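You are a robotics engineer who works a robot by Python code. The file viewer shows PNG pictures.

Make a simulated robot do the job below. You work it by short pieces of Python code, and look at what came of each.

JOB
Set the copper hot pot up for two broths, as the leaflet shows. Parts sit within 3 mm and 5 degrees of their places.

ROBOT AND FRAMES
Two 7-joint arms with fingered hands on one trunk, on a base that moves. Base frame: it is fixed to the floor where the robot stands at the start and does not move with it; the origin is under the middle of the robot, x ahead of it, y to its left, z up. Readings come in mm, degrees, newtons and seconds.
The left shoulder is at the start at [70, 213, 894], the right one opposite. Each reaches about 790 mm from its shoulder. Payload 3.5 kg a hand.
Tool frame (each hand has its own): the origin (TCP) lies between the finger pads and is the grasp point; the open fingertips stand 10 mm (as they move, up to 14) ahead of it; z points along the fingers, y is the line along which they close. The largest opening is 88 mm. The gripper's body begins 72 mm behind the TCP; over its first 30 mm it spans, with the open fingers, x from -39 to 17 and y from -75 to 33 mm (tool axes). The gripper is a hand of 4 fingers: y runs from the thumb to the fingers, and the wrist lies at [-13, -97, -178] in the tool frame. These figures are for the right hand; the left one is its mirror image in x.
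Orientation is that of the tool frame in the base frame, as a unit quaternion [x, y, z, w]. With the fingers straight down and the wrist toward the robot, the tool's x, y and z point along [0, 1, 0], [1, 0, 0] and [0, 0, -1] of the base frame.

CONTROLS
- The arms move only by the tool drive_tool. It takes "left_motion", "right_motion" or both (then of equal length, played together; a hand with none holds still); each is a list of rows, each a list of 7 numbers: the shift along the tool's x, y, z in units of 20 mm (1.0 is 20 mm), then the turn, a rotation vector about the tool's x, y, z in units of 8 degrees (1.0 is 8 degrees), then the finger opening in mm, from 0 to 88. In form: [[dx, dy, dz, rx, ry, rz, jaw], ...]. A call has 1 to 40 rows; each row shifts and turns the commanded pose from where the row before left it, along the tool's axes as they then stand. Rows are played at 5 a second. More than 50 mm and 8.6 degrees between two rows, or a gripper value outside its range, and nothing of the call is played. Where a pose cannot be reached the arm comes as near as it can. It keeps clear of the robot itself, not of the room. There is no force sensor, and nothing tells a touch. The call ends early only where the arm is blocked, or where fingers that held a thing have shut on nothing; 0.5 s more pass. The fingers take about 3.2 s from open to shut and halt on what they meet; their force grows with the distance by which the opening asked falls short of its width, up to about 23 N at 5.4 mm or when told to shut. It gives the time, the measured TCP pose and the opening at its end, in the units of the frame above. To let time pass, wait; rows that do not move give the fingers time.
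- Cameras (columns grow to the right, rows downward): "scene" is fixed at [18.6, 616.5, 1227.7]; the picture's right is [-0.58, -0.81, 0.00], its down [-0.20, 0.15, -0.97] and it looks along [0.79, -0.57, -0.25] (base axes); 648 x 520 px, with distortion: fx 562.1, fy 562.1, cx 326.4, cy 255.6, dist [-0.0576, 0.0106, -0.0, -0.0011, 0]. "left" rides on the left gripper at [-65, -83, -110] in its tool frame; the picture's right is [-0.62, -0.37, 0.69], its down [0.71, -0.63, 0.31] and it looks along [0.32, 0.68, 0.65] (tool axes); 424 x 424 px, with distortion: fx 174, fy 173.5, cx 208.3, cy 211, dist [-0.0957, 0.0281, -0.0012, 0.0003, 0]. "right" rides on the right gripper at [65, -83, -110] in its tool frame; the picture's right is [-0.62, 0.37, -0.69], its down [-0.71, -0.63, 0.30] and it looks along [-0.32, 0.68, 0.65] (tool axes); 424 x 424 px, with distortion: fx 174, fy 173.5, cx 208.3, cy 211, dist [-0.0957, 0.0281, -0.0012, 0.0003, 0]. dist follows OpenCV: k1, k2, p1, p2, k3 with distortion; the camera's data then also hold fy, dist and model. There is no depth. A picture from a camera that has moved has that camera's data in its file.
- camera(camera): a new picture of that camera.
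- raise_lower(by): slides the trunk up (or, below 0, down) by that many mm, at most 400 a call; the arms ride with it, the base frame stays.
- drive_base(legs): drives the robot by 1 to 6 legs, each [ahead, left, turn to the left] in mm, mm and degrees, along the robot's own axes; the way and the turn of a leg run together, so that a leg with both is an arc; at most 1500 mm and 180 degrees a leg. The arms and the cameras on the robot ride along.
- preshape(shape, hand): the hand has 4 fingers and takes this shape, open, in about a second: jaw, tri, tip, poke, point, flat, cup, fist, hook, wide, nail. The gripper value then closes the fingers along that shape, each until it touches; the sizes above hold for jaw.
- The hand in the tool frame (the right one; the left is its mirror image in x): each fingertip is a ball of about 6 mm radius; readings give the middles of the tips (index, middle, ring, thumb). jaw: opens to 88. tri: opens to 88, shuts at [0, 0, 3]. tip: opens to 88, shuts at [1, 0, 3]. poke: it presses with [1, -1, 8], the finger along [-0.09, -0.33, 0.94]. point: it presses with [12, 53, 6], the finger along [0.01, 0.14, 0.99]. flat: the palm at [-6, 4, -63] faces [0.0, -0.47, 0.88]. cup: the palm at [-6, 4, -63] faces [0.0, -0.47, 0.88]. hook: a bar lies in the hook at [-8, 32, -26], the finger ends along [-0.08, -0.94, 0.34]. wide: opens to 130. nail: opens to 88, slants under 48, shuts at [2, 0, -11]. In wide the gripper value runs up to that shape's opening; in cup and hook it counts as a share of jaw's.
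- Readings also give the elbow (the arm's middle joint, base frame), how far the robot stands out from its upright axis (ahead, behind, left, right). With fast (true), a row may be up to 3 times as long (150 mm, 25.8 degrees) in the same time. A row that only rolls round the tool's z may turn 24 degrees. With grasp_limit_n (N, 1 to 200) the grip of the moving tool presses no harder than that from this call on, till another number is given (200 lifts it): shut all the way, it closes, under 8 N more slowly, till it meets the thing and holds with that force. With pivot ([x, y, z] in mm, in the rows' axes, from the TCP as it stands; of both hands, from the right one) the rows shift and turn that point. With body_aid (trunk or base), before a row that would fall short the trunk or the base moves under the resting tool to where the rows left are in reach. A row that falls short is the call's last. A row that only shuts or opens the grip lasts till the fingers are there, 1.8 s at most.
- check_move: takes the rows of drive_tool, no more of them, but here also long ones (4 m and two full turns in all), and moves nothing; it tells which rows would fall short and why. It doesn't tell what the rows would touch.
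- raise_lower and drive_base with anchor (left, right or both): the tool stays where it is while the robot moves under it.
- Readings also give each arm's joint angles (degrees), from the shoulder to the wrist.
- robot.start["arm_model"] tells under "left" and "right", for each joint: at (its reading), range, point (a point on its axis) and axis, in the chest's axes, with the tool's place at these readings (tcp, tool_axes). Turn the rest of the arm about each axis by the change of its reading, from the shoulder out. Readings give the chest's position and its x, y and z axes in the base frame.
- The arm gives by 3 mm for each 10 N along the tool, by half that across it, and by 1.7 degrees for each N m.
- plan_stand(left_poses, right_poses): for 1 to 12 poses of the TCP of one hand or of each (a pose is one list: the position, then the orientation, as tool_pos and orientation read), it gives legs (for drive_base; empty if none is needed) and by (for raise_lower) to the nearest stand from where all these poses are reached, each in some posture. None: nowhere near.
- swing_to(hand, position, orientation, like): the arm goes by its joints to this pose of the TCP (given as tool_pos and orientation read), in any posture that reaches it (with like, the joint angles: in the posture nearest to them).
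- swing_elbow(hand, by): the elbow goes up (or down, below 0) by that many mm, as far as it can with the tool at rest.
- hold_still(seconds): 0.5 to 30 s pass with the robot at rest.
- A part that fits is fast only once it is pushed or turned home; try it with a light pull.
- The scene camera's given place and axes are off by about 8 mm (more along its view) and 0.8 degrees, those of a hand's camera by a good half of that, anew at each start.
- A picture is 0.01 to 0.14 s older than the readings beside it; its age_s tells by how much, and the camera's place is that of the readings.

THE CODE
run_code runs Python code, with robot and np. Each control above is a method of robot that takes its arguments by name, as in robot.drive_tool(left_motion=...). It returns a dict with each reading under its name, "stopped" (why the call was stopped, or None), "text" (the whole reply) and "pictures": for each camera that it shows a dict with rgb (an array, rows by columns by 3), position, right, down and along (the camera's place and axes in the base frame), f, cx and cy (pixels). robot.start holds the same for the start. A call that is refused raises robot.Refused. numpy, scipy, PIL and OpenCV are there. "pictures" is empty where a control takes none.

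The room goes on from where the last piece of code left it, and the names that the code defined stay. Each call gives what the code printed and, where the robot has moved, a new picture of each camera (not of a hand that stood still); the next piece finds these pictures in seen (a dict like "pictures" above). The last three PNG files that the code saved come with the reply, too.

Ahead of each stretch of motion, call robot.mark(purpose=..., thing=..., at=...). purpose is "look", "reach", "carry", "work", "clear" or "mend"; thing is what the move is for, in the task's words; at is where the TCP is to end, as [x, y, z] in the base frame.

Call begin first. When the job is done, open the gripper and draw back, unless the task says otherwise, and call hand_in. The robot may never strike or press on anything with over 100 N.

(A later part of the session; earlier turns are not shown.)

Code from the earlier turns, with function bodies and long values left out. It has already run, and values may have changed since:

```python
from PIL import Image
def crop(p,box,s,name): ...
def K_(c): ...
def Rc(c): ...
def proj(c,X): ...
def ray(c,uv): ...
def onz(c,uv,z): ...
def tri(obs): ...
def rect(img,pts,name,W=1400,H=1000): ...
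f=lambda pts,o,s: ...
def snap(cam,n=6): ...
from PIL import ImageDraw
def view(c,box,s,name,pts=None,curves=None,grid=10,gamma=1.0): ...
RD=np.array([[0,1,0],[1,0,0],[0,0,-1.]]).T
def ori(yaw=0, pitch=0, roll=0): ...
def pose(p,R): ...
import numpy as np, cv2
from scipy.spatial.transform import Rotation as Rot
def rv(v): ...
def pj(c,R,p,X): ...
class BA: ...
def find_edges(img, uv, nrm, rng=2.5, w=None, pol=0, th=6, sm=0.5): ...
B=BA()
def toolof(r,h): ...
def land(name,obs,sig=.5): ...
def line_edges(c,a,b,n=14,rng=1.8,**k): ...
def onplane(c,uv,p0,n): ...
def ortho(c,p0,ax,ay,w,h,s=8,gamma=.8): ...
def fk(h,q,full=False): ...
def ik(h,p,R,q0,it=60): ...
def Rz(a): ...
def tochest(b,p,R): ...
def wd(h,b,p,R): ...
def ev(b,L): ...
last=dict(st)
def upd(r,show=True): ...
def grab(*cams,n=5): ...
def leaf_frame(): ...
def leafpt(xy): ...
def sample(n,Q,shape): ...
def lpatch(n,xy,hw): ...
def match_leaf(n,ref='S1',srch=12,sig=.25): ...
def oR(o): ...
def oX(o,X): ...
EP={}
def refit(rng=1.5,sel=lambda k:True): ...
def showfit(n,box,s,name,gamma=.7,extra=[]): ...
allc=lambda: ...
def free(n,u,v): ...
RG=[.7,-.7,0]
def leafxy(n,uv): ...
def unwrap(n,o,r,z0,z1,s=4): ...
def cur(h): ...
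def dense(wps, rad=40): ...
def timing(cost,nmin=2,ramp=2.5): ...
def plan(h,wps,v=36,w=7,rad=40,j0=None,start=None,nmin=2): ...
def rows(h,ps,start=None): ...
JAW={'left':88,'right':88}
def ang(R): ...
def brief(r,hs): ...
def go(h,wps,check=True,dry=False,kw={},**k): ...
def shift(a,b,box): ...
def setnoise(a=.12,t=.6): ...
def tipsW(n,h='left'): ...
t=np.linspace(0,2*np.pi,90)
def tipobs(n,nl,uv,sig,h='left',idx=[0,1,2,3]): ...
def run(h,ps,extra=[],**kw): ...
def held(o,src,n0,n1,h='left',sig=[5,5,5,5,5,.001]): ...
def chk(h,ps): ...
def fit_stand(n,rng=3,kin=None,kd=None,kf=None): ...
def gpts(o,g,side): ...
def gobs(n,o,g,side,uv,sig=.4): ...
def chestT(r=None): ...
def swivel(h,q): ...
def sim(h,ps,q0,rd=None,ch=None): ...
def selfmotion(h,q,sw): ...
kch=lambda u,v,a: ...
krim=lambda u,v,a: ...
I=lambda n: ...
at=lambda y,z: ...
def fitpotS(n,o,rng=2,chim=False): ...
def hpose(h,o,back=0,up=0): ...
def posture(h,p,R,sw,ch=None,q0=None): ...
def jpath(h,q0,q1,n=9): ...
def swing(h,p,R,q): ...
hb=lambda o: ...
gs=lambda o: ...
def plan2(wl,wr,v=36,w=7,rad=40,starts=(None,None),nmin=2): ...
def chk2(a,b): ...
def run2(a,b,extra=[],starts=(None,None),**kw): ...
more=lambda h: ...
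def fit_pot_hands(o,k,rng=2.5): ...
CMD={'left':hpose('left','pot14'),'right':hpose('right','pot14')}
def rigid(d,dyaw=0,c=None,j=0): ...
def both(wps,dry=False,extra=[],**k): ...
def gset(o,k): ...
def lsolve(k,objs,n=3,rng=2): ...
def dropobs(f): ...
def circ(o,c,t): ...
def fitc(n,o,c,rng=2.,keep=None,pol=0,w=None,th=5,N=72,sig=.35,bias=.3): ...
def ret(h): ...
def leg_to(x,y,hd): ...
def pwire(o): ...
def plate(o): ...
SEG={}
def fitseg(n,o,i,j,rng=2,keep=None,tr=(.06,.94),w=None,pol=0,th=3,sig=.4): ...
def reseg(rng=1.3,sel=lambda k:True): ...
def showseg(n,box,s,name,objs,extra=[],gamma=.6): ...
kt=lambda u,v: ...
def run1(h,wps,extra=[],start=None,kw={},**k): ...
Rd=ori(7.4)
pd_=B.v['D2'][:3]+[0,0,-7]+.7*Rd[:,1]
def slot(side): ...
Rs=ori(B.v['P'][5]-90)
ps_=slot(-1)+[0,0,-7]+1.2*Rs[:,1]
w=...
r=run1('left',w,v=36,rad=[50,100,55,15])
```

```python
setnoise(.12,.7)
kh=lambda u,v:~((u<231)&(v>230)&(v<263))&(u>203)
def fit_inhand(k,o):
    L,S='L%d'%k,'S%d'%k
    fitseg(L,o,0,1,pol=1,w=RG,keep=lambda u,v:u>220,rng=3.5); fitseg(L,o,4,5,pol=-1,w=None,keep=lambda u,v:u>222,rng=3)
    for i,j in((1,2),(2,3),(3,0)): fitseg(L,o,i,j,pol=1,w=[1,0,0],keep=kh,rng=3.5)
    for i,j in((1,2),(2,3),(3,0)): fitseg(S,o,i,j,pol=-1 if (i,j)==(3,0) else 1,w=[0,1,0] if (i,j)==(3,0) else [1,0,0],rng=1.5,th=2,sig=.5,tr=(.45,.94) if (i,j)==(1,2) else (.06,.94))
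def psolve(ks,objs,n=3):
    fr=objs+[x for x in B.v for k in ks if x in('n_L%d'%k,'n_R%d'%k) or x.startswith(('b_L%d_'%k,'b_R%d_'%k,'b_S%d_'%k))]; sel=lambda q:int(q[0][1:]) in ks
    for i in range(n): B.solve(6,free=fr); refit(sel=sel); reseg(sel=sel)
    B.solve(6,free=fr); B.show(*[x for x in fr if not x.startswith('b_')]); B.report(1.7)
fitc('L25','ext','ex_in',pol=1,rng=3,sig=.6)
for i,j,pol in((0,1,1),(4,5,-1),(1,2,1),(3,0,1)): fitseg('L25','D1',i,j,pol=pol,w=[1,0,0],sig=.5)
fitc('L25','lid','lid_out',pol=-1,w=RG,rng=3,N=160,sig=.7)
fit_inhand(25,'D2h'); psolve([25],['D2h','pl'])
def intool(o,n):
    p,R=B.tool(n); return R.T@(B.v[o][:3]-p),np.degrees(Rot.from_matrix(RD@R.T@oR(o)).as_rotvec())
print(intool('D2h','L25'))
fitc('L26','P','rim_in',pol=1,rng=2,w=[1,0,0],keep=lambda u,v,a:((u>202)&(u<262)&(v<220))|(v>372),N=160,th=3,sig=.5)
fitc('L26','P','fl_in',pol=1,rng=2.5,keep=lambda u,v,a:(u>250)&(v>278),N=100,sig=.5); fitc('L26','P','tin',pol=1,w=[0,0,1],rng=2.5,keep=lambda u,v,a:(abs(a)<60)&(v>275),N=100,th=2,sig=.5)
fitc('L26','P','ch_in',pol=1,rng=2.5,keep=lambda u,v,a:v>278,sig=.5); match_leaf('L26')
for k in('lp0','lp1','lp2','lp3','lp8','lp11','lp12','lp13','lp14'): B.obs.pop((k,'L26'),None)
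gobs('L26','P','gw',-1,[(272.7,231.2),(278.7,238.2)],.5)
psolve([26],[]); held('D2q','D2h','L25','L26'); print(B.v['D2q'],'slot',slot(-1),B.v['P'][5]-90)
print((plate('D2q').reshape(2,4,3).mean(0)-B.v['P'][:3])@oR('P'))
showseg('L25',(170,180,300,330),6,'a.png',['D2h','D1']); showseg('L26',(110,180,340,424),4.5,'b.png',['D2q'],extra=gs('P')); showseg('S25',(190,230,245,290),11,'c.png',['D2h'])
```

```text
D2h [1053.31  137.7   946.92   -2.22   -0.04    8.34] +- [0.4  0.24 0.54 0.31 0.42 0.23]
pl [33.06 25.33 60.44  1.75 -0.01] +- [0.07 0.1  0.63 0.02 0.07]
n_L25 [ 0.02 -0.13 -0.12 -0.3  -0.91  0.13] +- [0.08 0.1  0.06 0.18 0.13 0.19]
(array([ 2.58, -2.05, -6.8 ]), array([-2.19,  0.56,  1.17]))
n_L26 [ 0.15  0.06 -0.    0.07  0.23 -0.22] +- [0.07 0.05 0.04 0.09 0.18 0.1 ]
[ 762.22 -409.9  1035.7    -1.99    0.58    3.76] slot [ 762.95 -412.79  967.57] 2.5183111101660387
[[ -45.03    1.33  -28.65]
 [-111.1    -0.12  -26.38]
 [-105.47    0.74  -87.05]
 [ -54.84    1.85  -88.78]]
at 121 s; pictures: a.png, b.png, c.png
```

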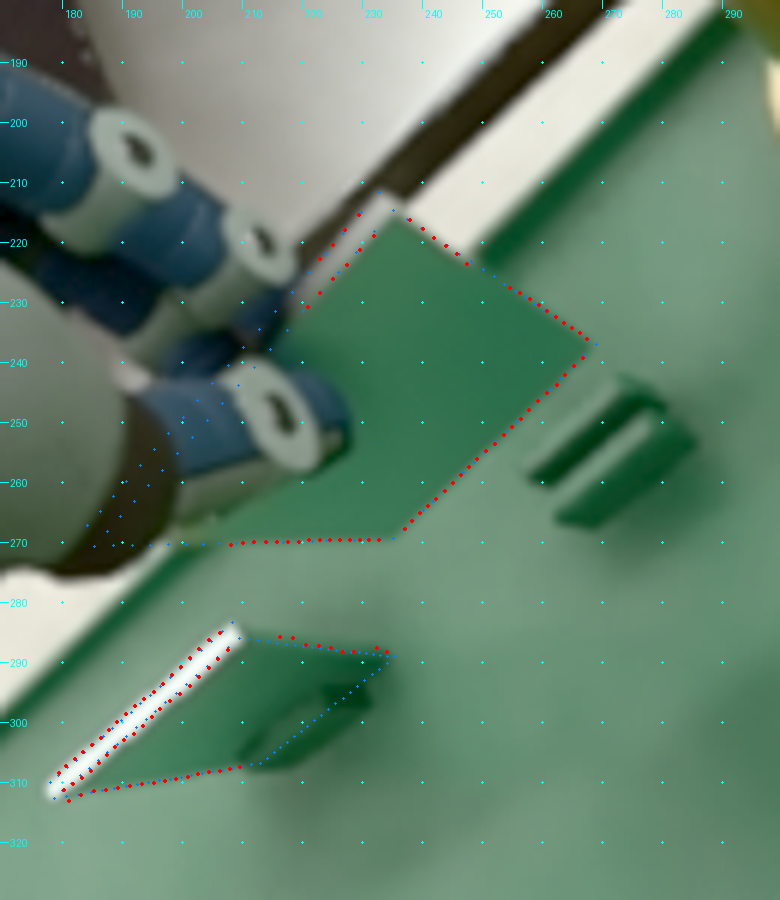

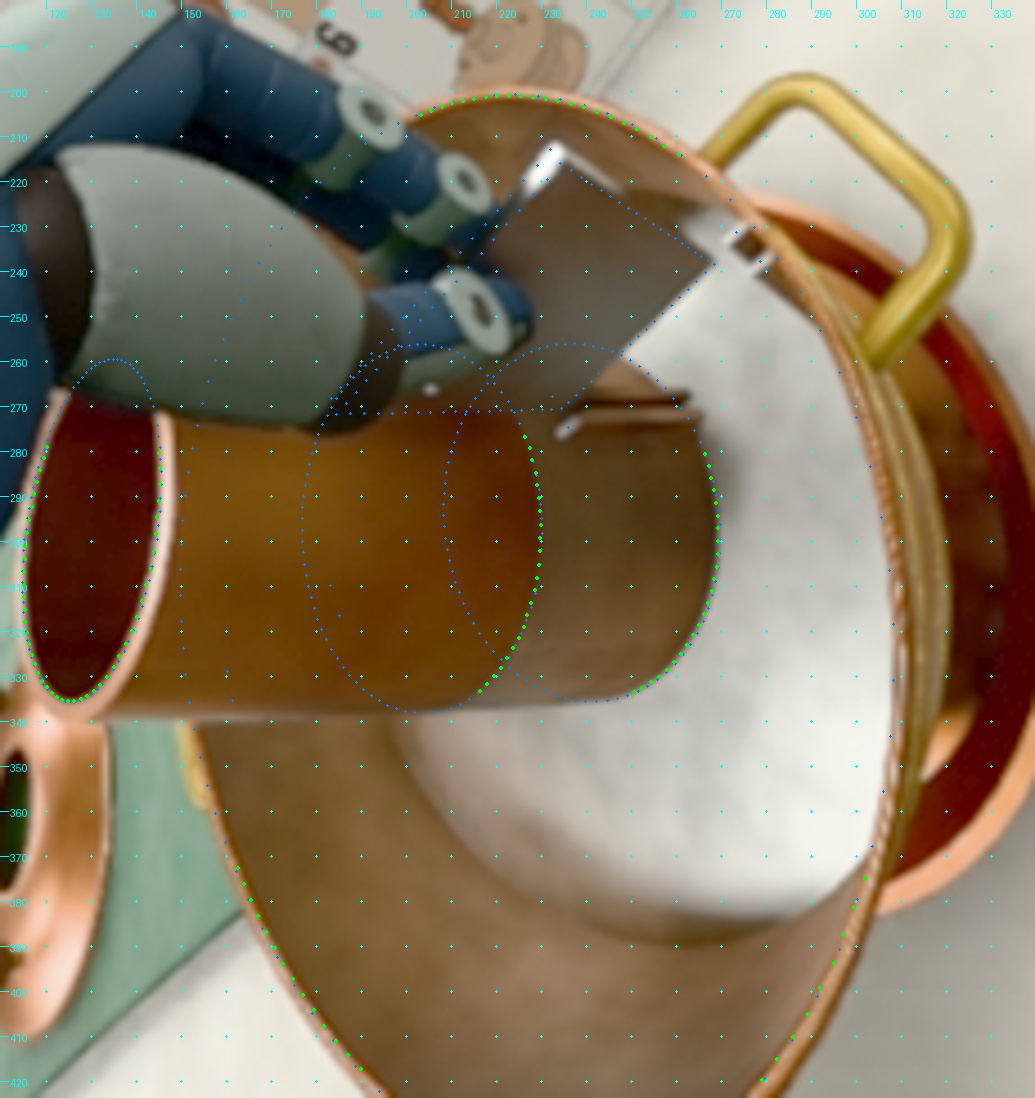

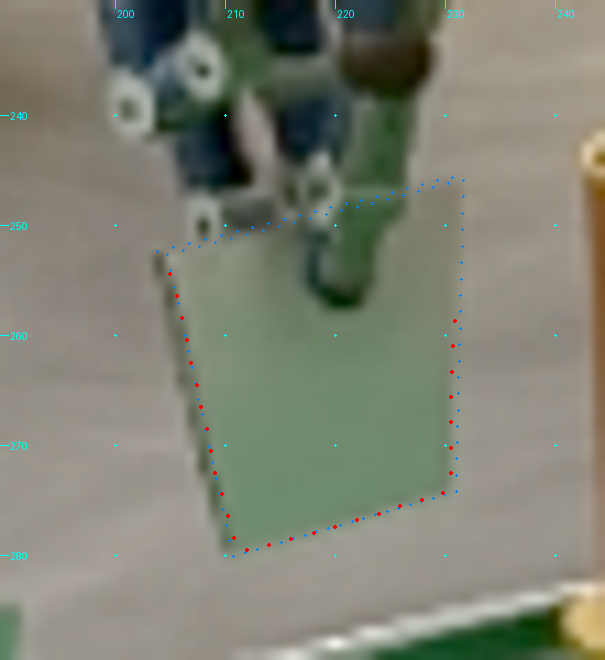

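```python
def heldc(o,src,n0,n1,sig=[1,1,1,1,1,1]):
    R0_,p0=B.Rp(n0);R1_,p1=B.Rp(n1); D=R1_.T@R0_; Ro=D@oR(src); z=Ro[:,2]; tl=np.degrees([-z[1],z[0]]); Y=rv([tl[0],tl[1],0]).T@Ro
    B.add(o,np.r_[p1+D@(B.v[src][:3]-p0),tl,np.degrees(np.arctan2(Y[1,0],Y[0,0]))],sig)
heldc('D2q','D2h','L25','L26')
fitseg('L26','D2q',2,3,pol=1,keep=lambda u,v:u>242); fitseg('L26','D2q',1,2,pol=1,keep=lambda u,v:u>262); fitseg('L26','D2q',0,1,pol=1,keep=lambda u,v:u>229); fitseg('L26','D2q',4,5,pol=-1,keep=lambda u,v:u>227)
fitseg('S26','D2q',1,2,pol=-1,keep=lambda u,v:(v>203)&(v<216),sig=.6,rng=1.5)
psolve([26],['D2q'],1); inpot=lambda o:(plate(o).reshape(2,4,3).mean(0)-B.v['P'][:3])@oR('P'); print(inpot('D2q'))
def tool_for(o,n,pos,yaw):
    p,R=B.tool(n); D=Rz(yaw)@oR(o).T; return np.array(pos)+D@(p-B.v[o][:3]),D@R
tp,tR=tool_for('D2q','L26',slot(-1)+[0,0,.5],B.v['P'][5]-90); print(tp,ang(tR),tp-B.tool('L26')[0])
r=run1('left',[(tp+[0,0,60],tR,0),(tp+[0,0,27],tR,0)],start=B.tool('L26'),v=8,w=2,rad=4)
grab('scene','left'); setnoise(.12,.7)
def fitpotL(n,left=False):
    fitc(n,'P','fl_in',pol=1,rng=2.5,keep=lambda u,v,a:(abs(a)<55)&(v>280),N=100,sig=.5); fitc(n,'P','tin',pol=1,w=[0,0,1],rng=2.5,keep=lambda u,v,a:(abs(a)<60)&(v>280),N=100,th=2,sig=.5)
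    fitc(n,'P','rim_in',pol=1,rng=2,w=[1,0,0],keep=lambda u,v,a:((u>202)&(u<245)&(v<212))|(v>380),N=160,th=3,sig=.5); match_leaf(n)
    for k in('lp0','lp1','lp2','lp3','lp8','lp11','lp12','lp13','lp14'): B.obs.pop((k,n),None)
fitpotL('L27'); psolve([27],[]); heldc('D2r','D2q','L26','L27'); print(inpot('D2r'))
showseg('L27',(170,170,320,320),7,'a.png',['D2r'],extra=gs('P')); showseg('S27',(470,180,545,250),11,'c.png',['D2r'])
```

```text
D2q [ 762.62 -411.02 1035.44   -2.23    0.8     4.22] +- [0.52 0.57 0.58 0.69 0.34 0.54]
n_L26 [ 0.15  0.06 -0.    0.07  0.24 -0.22] +- [0.07 0.05 0.04 0.09 0.17 0.1 ]
[[ -46.17    1.25  -29.03]
 [-112.23   -0.73  -26.51]
 [-106.84    0.44  -87.2 ]
 [ -56.23    1.96  -89.13]]
[ 764.76 -413.92  961.48] [0.91 0.77 2.43] [  0.39  -1.56 -67.39]
8 rows
stopped None t 123.6 chest [265.6, -75.4, 1213.4]
left [765.2, -413.6, 988.5] ypr [0.99 1.07 2.02] w 0.0 tips [[-6.6, 3.9, 2.8], [8.1, 3.8, 2.4], [20.6, -3.3, -55.1], [0.2, -6.5, 2.0]] 
   q [130.6, -11.7, 5.7, 95.5, 35.4, -18.8, 55.2] el [553.8, -254.6, 1380.9]
   err [0.44 0.32 0.02] swivel -10.0
pics ['S27', 'L27']
n_L27 [ 0.09  0.07  0.03 -0.12 -0.01  1.12] +- [0.07 0.06 0.05 0.13 0.24 0.25]
[[ -47.66   -0.43  -67.31]
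 [-113.79   -0.58  -66.96]
 [-106.38   -0.64 -127.45]
 [ -55.71   -0.53 -127.71]]
at 124 s; pictures: scene, left, a.png, c.png
```

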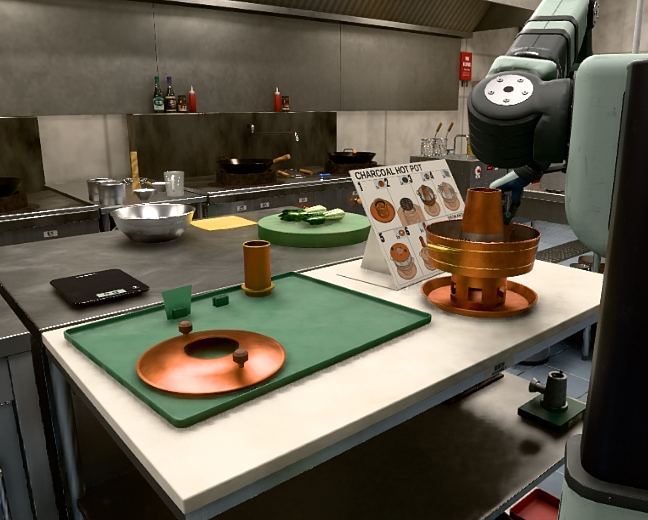

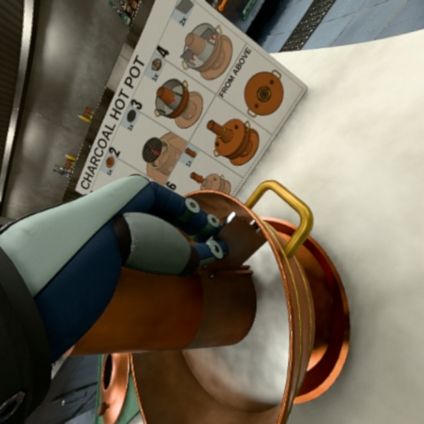

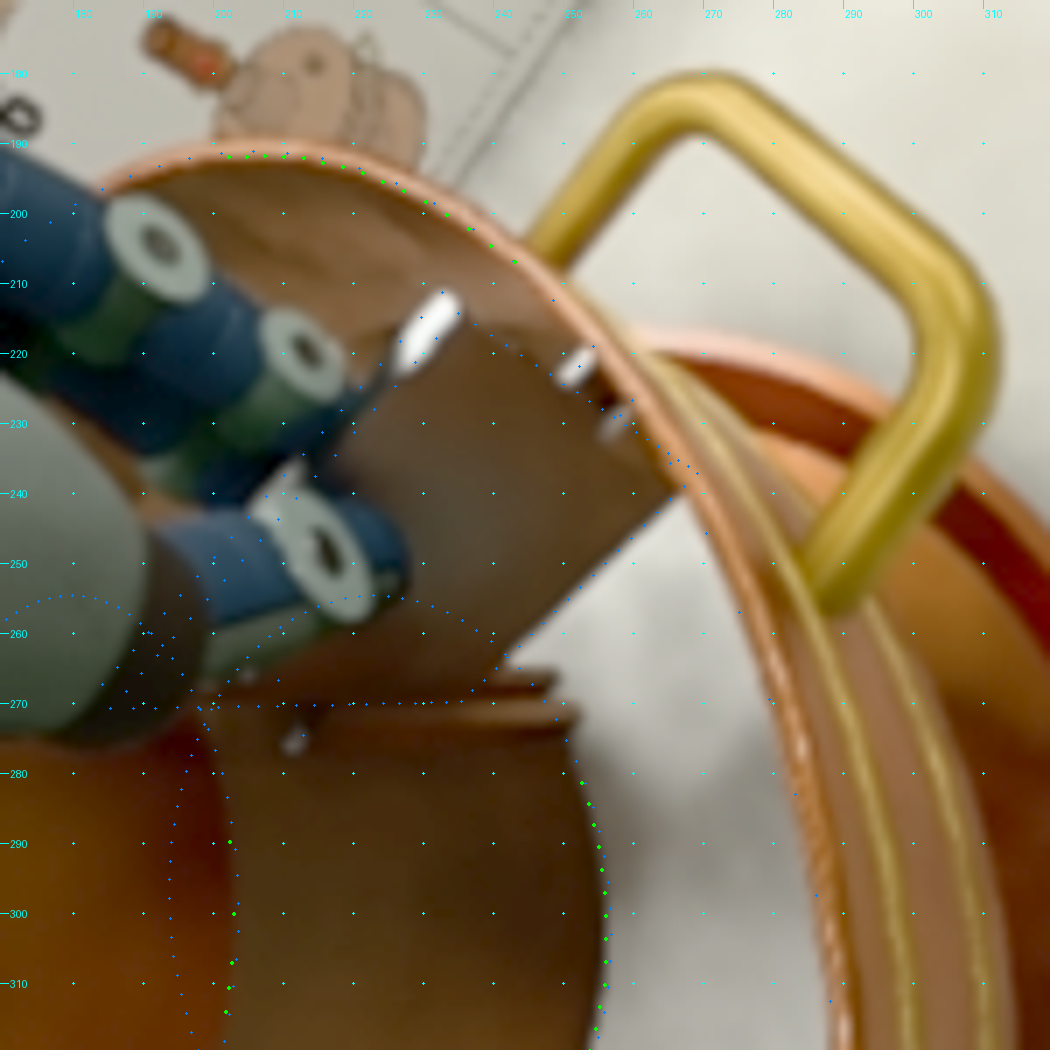

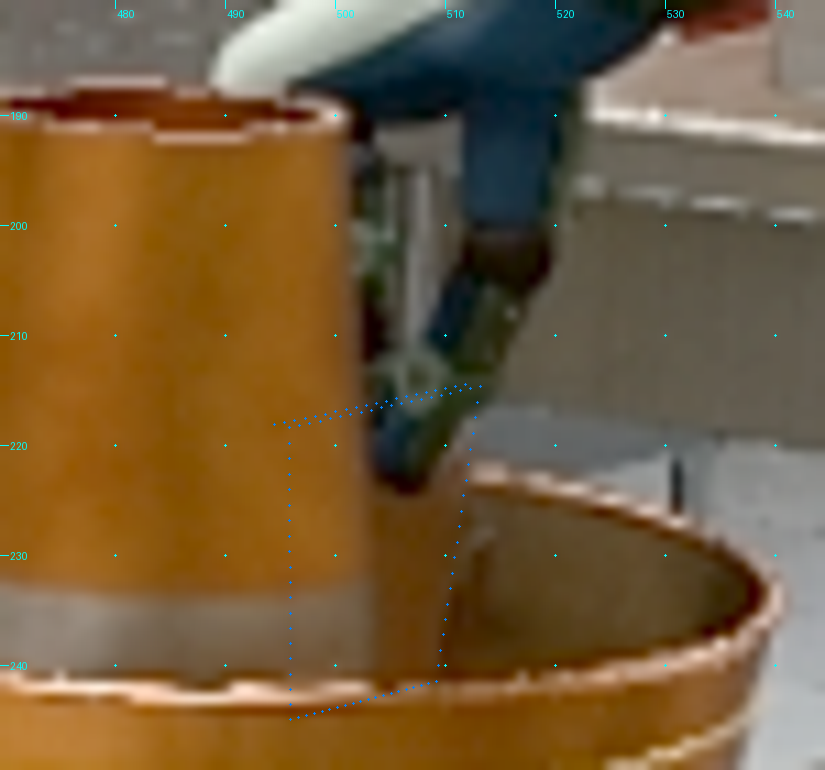

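```python
p,R=CMD['left']
r=run1('left',[(p+[-.3,0,-29],R,0)],v=8)
grab('scene','left'); setnoise(.12,.7)
fitpotL('L28'); psolve([28],[]); heldc('D2s','D2q','L26','L28'); print(inpot('D2s'))
showseg('L28',(170,170,320,320),7,'a.png',['D2s'],extra=gs('P'))
print(shift(I('S22'),I('S28'),(425,238,470,275)))
```

```text
6 rows
stopped None t 125.2 chest [264.6, -73.5, 1214.1]
left [763.4, -414.1, 961.3] ypr [1.15 1.07 1.85] w 0.0 tips [[-6.6, 3.9, 2.8], [8.1, 3.8, 2.4], [20.6, -3.3, -55.1], [0.2, -6.5, 2.0]] 
   q [126.4, -12.0, 5.5, 94.4, 35.6, -16.2, 57.0] el [555.9, -260.3, 1361.1]
   err [-1.06 -0.18  1.82] swivel -10.0
pics ['S28', 'L28']
n_L28 [ 0.07  0.06 -0.    0.04 -0.26  0.75] +- [0.07 0.06 0.05 0.16 0.22 0.23]
[[ -47.4     0.97  -94.23]
 [-113.53    0.77  -93.81]
 [-106.18    0.61 -154.3 ]
 [ -55.51    0.76 -154.62]]
(array([-0.08,  0.04], dtype=float32), 0.995)
at 125 s; pictures: scene, left, a.png
```

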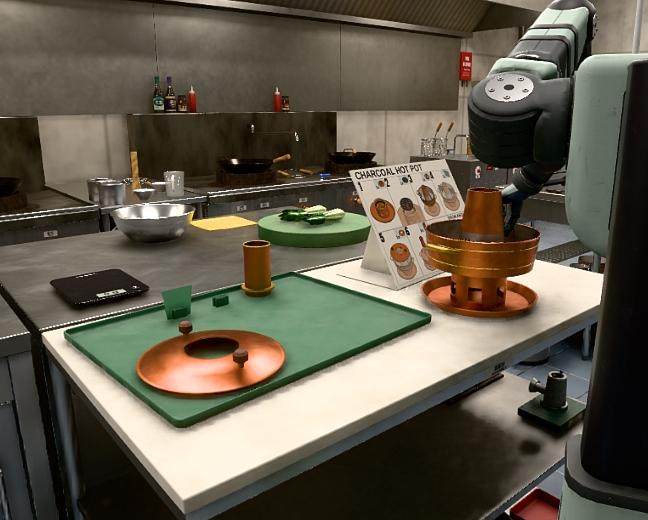

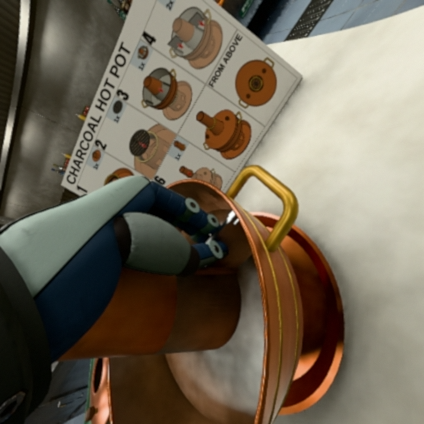

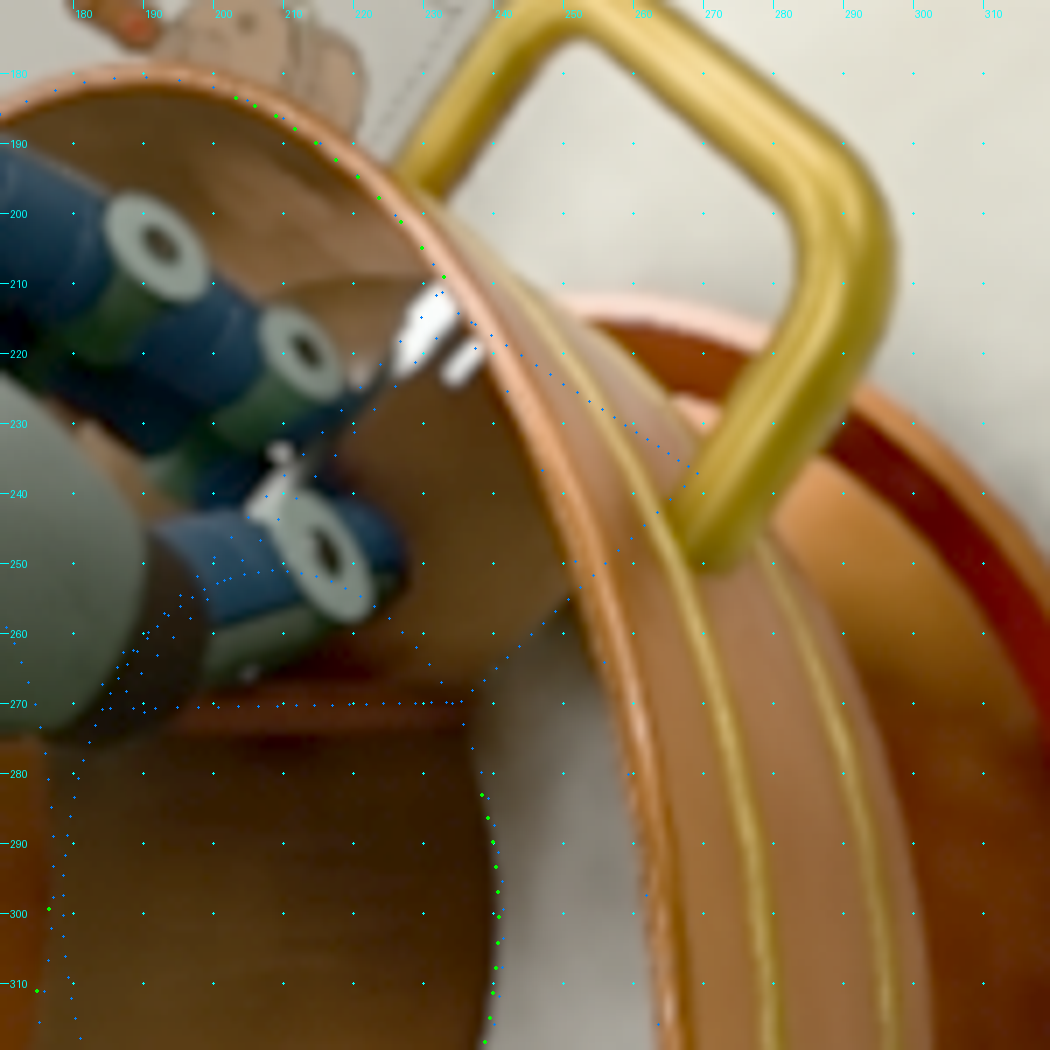

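```python
p,R=CMD['left']
robot.mark(purpose='clear',thing='first divider',at=[float(p[0]),float(p[1]-8),1030.])
run('left',[],[20])
r=run1('left',[(p+[0,0,25],R,22),(p+[8,-10,68],R,24)],v=22)
grab('scene','left'); setnoise(.12,.7)
fitpotL('L29'); fitc('L29','P','ch_in',pol=1,rng=2.5,keep=lambda u,v,a:v>285,sig=.5); psolve([29],[])
B.add('DR',np.r_[slot(-1)+[0,0,1],0,0,2.5],[1.5,1.5,3,1,1,1])
showseg('L29',(190,190,330,320),8,'a.png',['DR'],extra=gs('P'))
```

```text
1 rows
stopped None t 126.7 chest [265.0, -73.7, 1213.7]
left [764.3, -413.8, 959.6] ypr [0.99 0.99 1.94] w 20.0 tips [[-7.2, 16.4, 2.6], [6.5, 15.5, 2.4], [20.7, -5.7, -47.2], [0.2, -16.5, 2.6]] 
   q [126.3, -11.9, 5.5, 94.5, 35.6, -16.1, 57.0] el [558.7, -261.2, 1361.0]
6 rows
stopped None t 128.2 chest [265.0, -73.5, 1213.7]
left [771.9, -423.7, 1028.0] ypr [0.99 0.99 1.94] w 22.8 tips [[-6.6, 16.7, 3.3], [7.0, 18.0, 3.2], [20.8, -6.4, -45.6], [-0.3, -20.1, 3.2]] 
   q [134.6, -11.6, 5.2, 92.8, 35.5, -24.2, 51.3] el [548.6, -242.9, 1395.8]
   err [-0.56  0.22  0.52] swivel -11.0
pics ['S29', 'L29']
n_L29 [ 0.19 -0.03  0.04 -1.68  1.09  0.09] +- [0.07 0.05 0.05 0.11 0.21 0.1 ]
at 128 s; pictures: scene, left, a.png
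```

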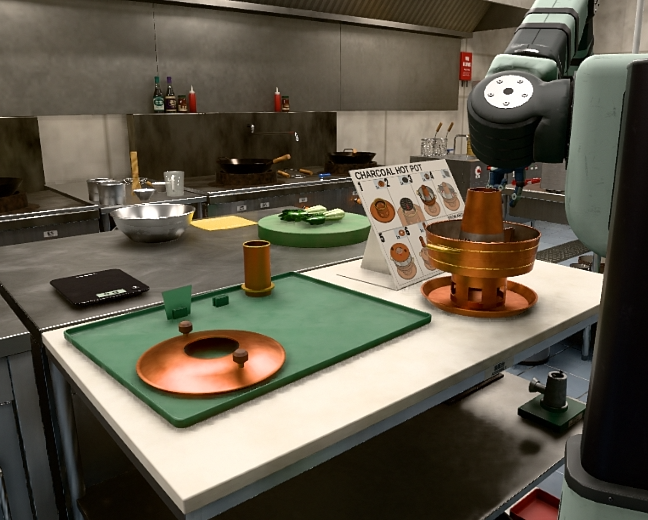

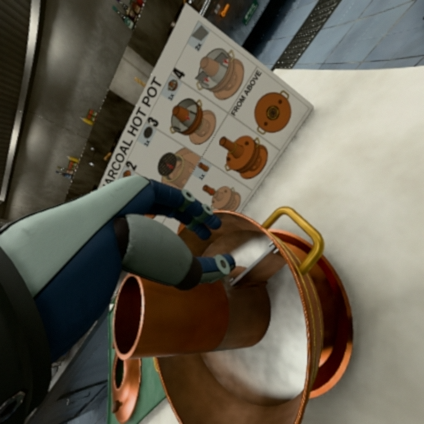

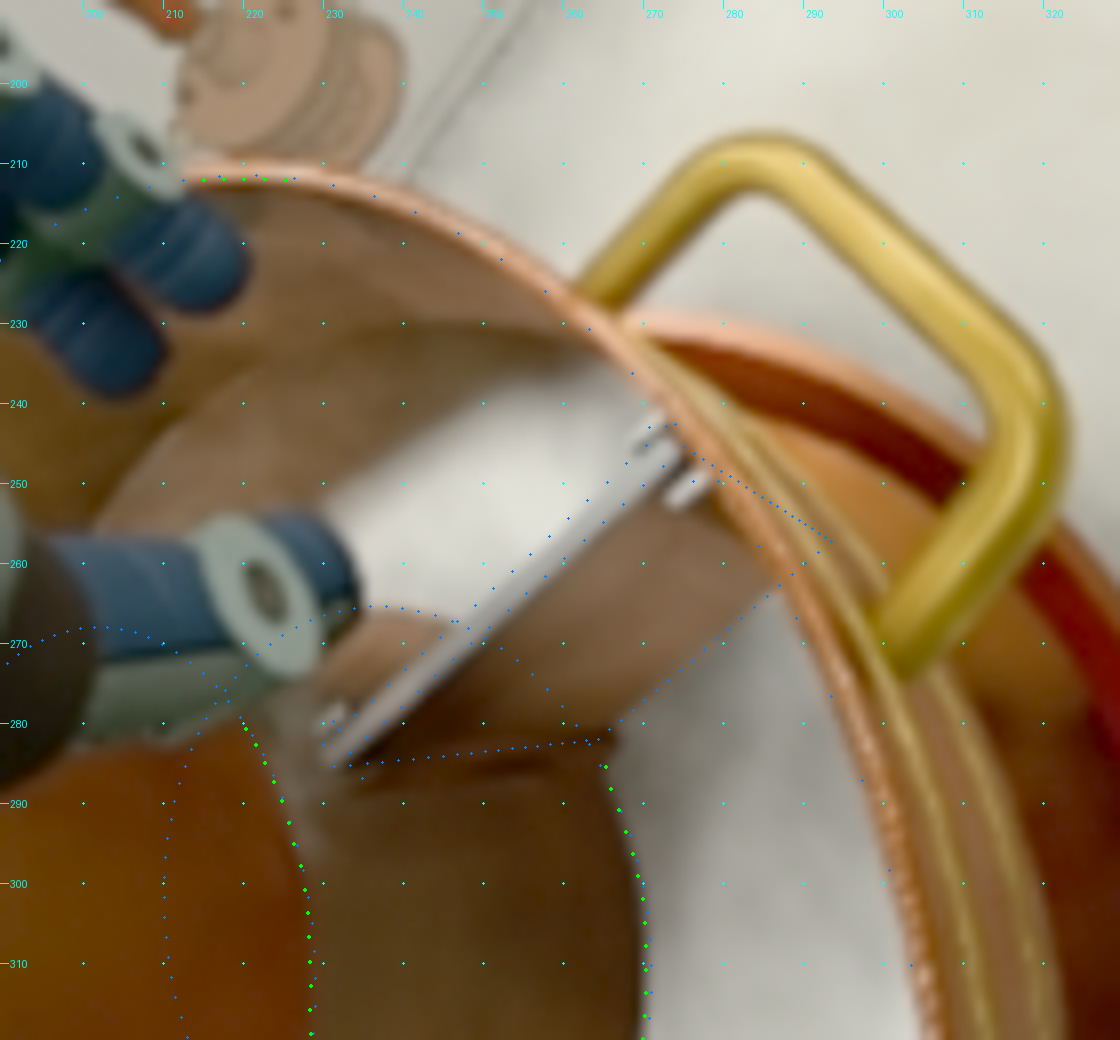

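```python
pd_=B.v['D1'][:3]+[0,0,-7]+1.5*Rd[:,1]
robot.mark(purpose='reach',thing='second divider',at=[float(x) for x in pd_])
w=[((875,-425,1050),ori(2),24),((965,-140,1050),ori(5),24),(pd_+[-3,-10,85],Rd,24),(pd_+[0,0,24],Rd,24)]
r=run1('left',w,start=B.tool('L29'),v=40,rad=[50,100,40])
if r is not None:
    grab('scene','left'); setnoise(.12,.7)
    for i,j,pol in((0,1,1),(1,2,1),(3,0,1)): fitseg('L30','D1',i,j,pol=pol,w=[1,0,0],keep=kt,rng=3)
    fitc('L30','ext','ex_in',pol=1,rng=4,sig=.7); fitc('L30','lid','lid_out',pol=-1,w=RG,rng=3,N=160,sig=.7)
    psolve([30],[]); showseg('L30',(170,180,300,310),6,'a.png',['D1'])
```

```text
23 rows
stopped None t 133.8 chest [267.0, -70.4, 1212.2]
left [1051.4, 233.3, 899.1] ypr [ 7.22 -0.32  0.02] w 22.8 tips [[-6.6, 16.7, 3.3], [7.0, 18.0, 3.2], [20.8, -6.4, -45.6], [-0.3, -20.1, 3.2]] 
   q [147.4, 76.6, -72.4, 51.5, -25.1, -11.1, -1.9] el [744.8, 111.5, 1242.7]
   err [ 3.95 -2.28 -2.02] swivel -6.0
pics ['S30', 'L30']
n_L30 [-0.03 -0.02  0.    0.36 -0.29  0.07] +- [0.11 0.11 0.12 0.28 0.22 0.52]
at 134 s; pictures: scene, left, a.png
```

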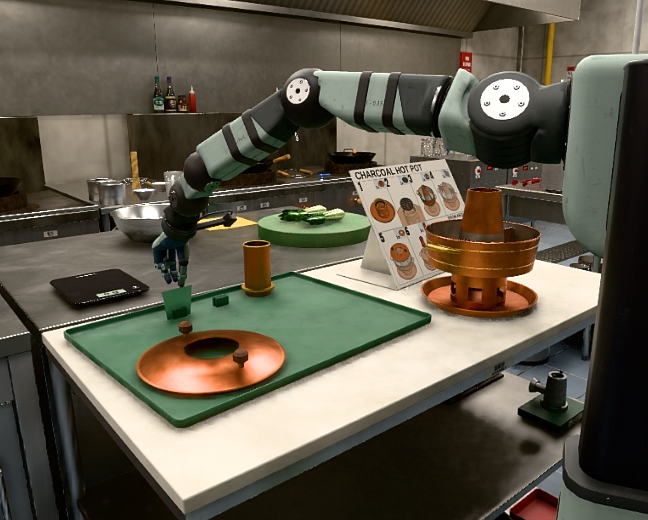

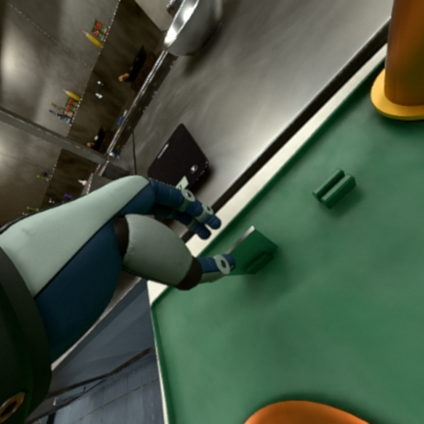

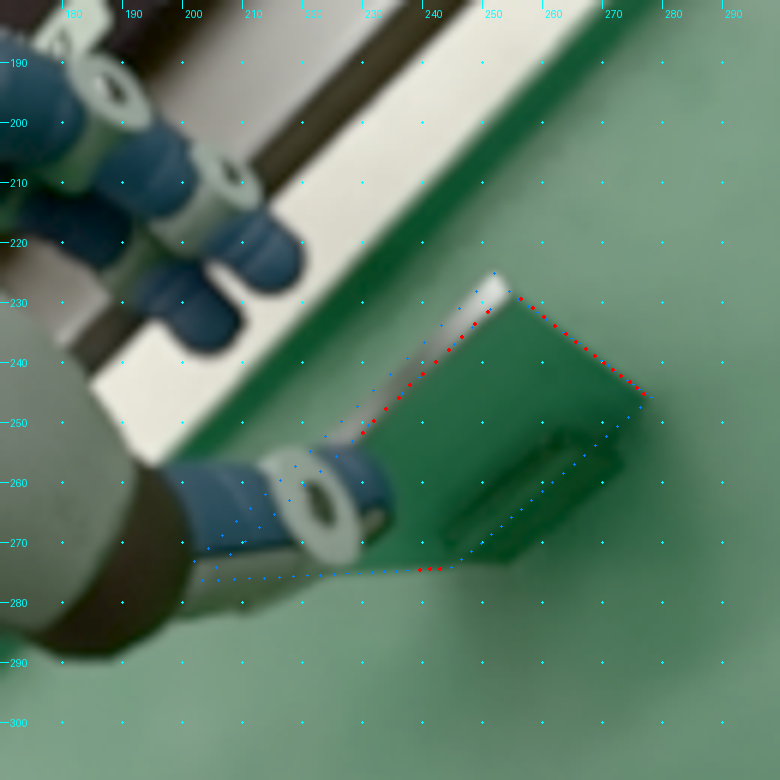

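```python
r=run1('left',[(pd_+[0,0,10],Rd,22),(pd_,Rd,20)],[0],start=B.tool('L30'),v=10,rad=5,kw=dict(grasp_limit_n=10))
grab('scene','left')
robot.mark(purpose='carry',thing='second divider',at=[757,-252,960])
r=run1('left',[(pd_+[0,0,25],Rd,0),(pd_+[-5,-4,62],Rd,0)],v=16)
grab('scene','left'); setnoise(.12,.7)
heldc('D1h','D2h','L25','L32',sig=[3,3,3,5,8,5])
fitc('L32','ext','ex_in',pol=1,rng=4,sig=.7); fitc('L32','lid','lid_out',pol=-1,w=RG,rng=3,N=160,sig=.7)
fit_inhand(32,'D1h'); psolve([32],['D1h']); print(intool('D1h','L32'))
showseg('L32',(170,180,300,310),6,'a.png',['D1h']); showseg('S32',(145,240,205,300),11,'c.png',['D1h'])
tp,tR=tool_for('D1h','L32',slot(1)+[0,0,1.5],B.v['P'][5]-90); print(tp,ang(tR))
for nm,w in {'a':[((1010,170,1020),ori(6),0),((940,-150,1052),ori(4),0),((tp[0]+10,tp[1]+4,1052),tR,0)],
             'b':[((1010,170,1020),ori(6),0),((920,-235,1052),ori(4),0),((tp[0]+10,tp[1]+4,1052),tR,0)],
             'c':[((1010,170,1020),ori(6),0),((900,-80,1052),ori(4),0),((tp[0]+10,tp[1]+4,1052),tR,0)]}.items():
    ps=plan('left',w+[((tp[0],tp[1],1026),tR,0)],v=36,rad=[50,100,15]); print(nm,len(ps),chk('left',ps+[(tp+[0,0,30],tR,0),(tp,tR,0)])); print(sim('left',ps,last['left_joint angles'])[-7::3].round())
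```

```text
6 rows
stopped None t 136.4 chest [267.1, -70.3, 1212.2]
left [1046.1, 235.9, 877.1] ypr [ 7.62  0.16 -0.01] w 0.0 tips [[-6.6, 4.9, 2.9], [7.6, 4.8, 3.1], [21.0, -6.1, -48.4], [-0.3, -5.8, 1.9]] 
   q [146.3, 79.4, -68.9, 51.3, -22.7, -9.0, -4.6] el [745.4, 115.5, 1231.3]
   err [-1.35  0.32 -0.02] swivel -4.0
pics ['S31', 'L31']
6 rows
stopped None t 137.9 chest [267.0, -70.4, 1212.2]
left [1042.0, 232.7, 939.8] ypr [7.62 0.17 0.15] w 0.0 tips [[-8.3, 3.8, 3.0], [7.6, 4.8, 3.1], [21.0, -3.8, -54.8], [-0.3, -5.8, 1.9]] 
   q [149.0, 68.5, -82.2, 60.2, -31.4, -7.1, 3.1] el [747.6, 94.6, 1282.6]
   err [-0.45  1.12  0.68] swivel -14.0
pics ['S32', 'L32']
D1h [1040.5   232.49  948.09   -0.75    2.25    6.26] +- [0.44 0.28 0.34 0.24 0.24 0.25]
n_L32 [-0.03 -0.13 -0.26  0.2  -1.66  0.12] +- [0.1  0.11 0.06 0.32 0.28 0.28]
(array([ 1.66, -1.46, -8.18]), array([-0.58,  2.63, -1.1 ]))
[ 757.76 -252.41  961.  ] [3.63 2.63 0.55]
a 20 every row is in reach
[[139.  -7. -48. 119. -13.  -0.  38. -31.   0.]
 [146. -23. -32. 130.  -5.  -2.  53. -34.   2.]
 [149. -23. -13. 133.  10.  -2.  64. -28.   0.]]
b 21 every row is in reach
[[137.  -8. -44. 112. -10.  -6.  43. -31.   0.]
 [145. -23. -31. 126.  -4.  -5.  55. -34.   1.]
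 [149. -23. -13. 133.  10.  -2.  64. -28.   0.]]
c 20 left hand would fall short: row 17 (row 17: the arm would meet the robot's body; short by 11.0 mm and 0.0 degrees; another posture of the arm reaches the last pose; with body_aid the robot looks for a place from which the rows are in reach)
[[141. -12. -54. 131. -18.   7.  34. -34.   0.]
 [149. -23. -30. 134.  -4.  -0.  53. -33.   4.]
 [149. -23. -13. 133.  10.  -2.  64. -28.   0.]]
at 138 s; pictures: scene, left, a.png, c.png
```

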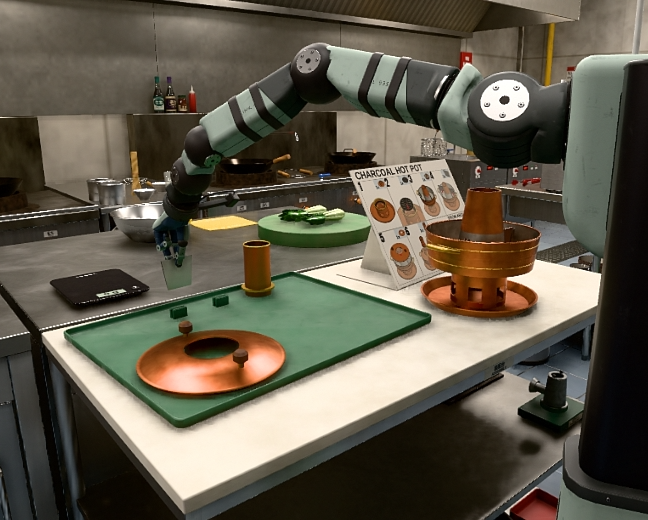

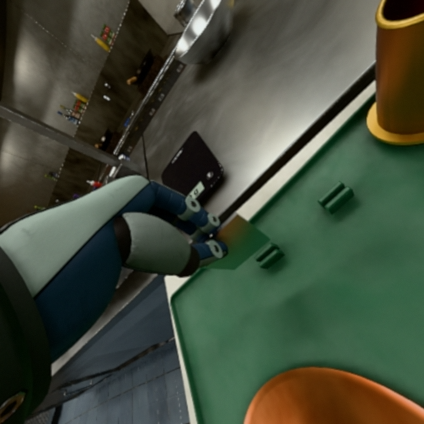

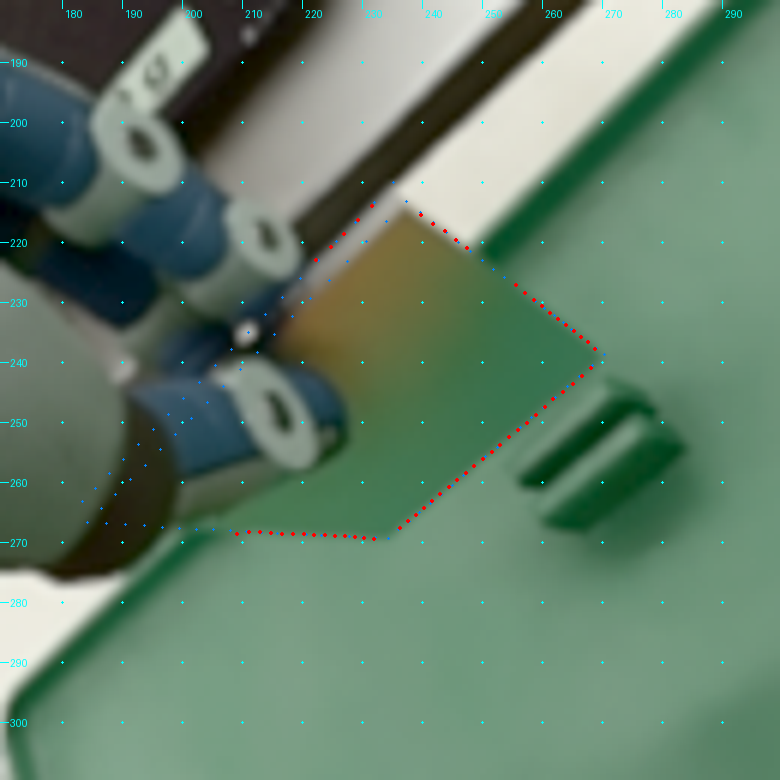

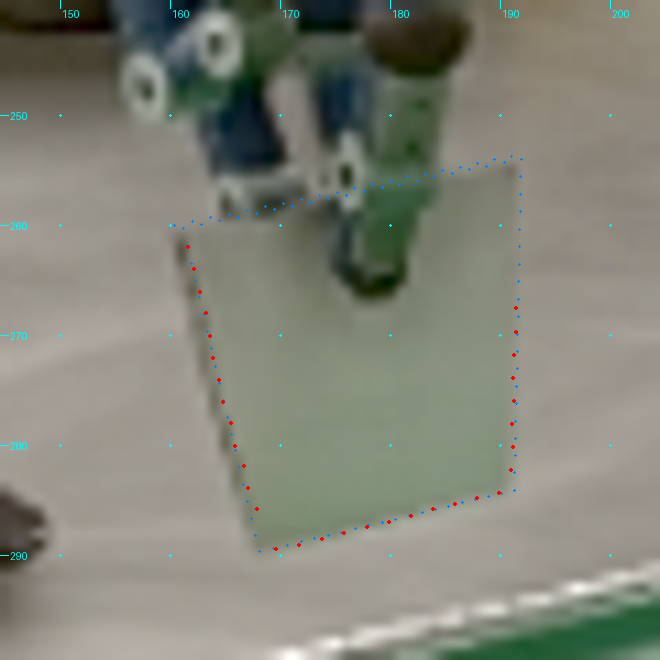

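```python
w=[((1010,170,1020),ori(6),0),((920,-235,1052),ori(4),0),((tp[0]+10,tp[1]+4,1052),tR,0),((tp[0],tp[1],1025),tR,0)]
r=run1('left',w,start=cur('left'),v=36,rad=[50,100,15])
if r is not None:
    grab('scene','left'); setnoise(.12,.7); heldc('D1q','D1h','L32','L33')
    view(B.cam('L33'),(130,90,424,384),4,'a.png',gamma=.6,curves=pwire('D1q')+gs('P')+[circ('P',c,t) for c in('rim_in','tin','fl_in','ch_in')])
    view(B.cam('S33'),(415,165,515,255),11,'c.png',gamma=.6,curves=pwire('D1q')+gs('P'))
```

```text
21 rows
stopped None t 143.2 chest [265.9, -73.4, 1214.1]
left [756.6, -252.5, 1026.9] ypr [3.66 2.29 0.58] w 0.0 tips [[-7.3, 4.2, 3.3], [7.6, 4.8, 3.1], [21.0, -3.8, -54.8], [-0.3, -5.8, 1.9]] 
   q [150.9, -14.4, -6.7, 133.7, 19.6, -0.3, 62.0] el [509.6, -191.5, 1450.4]
   err [-1.16 -0.09  1.9 ] swivel -19.0
pics ['S33', 'L33']
at 143 s; pictures: scene, left, a.png, c.png
```

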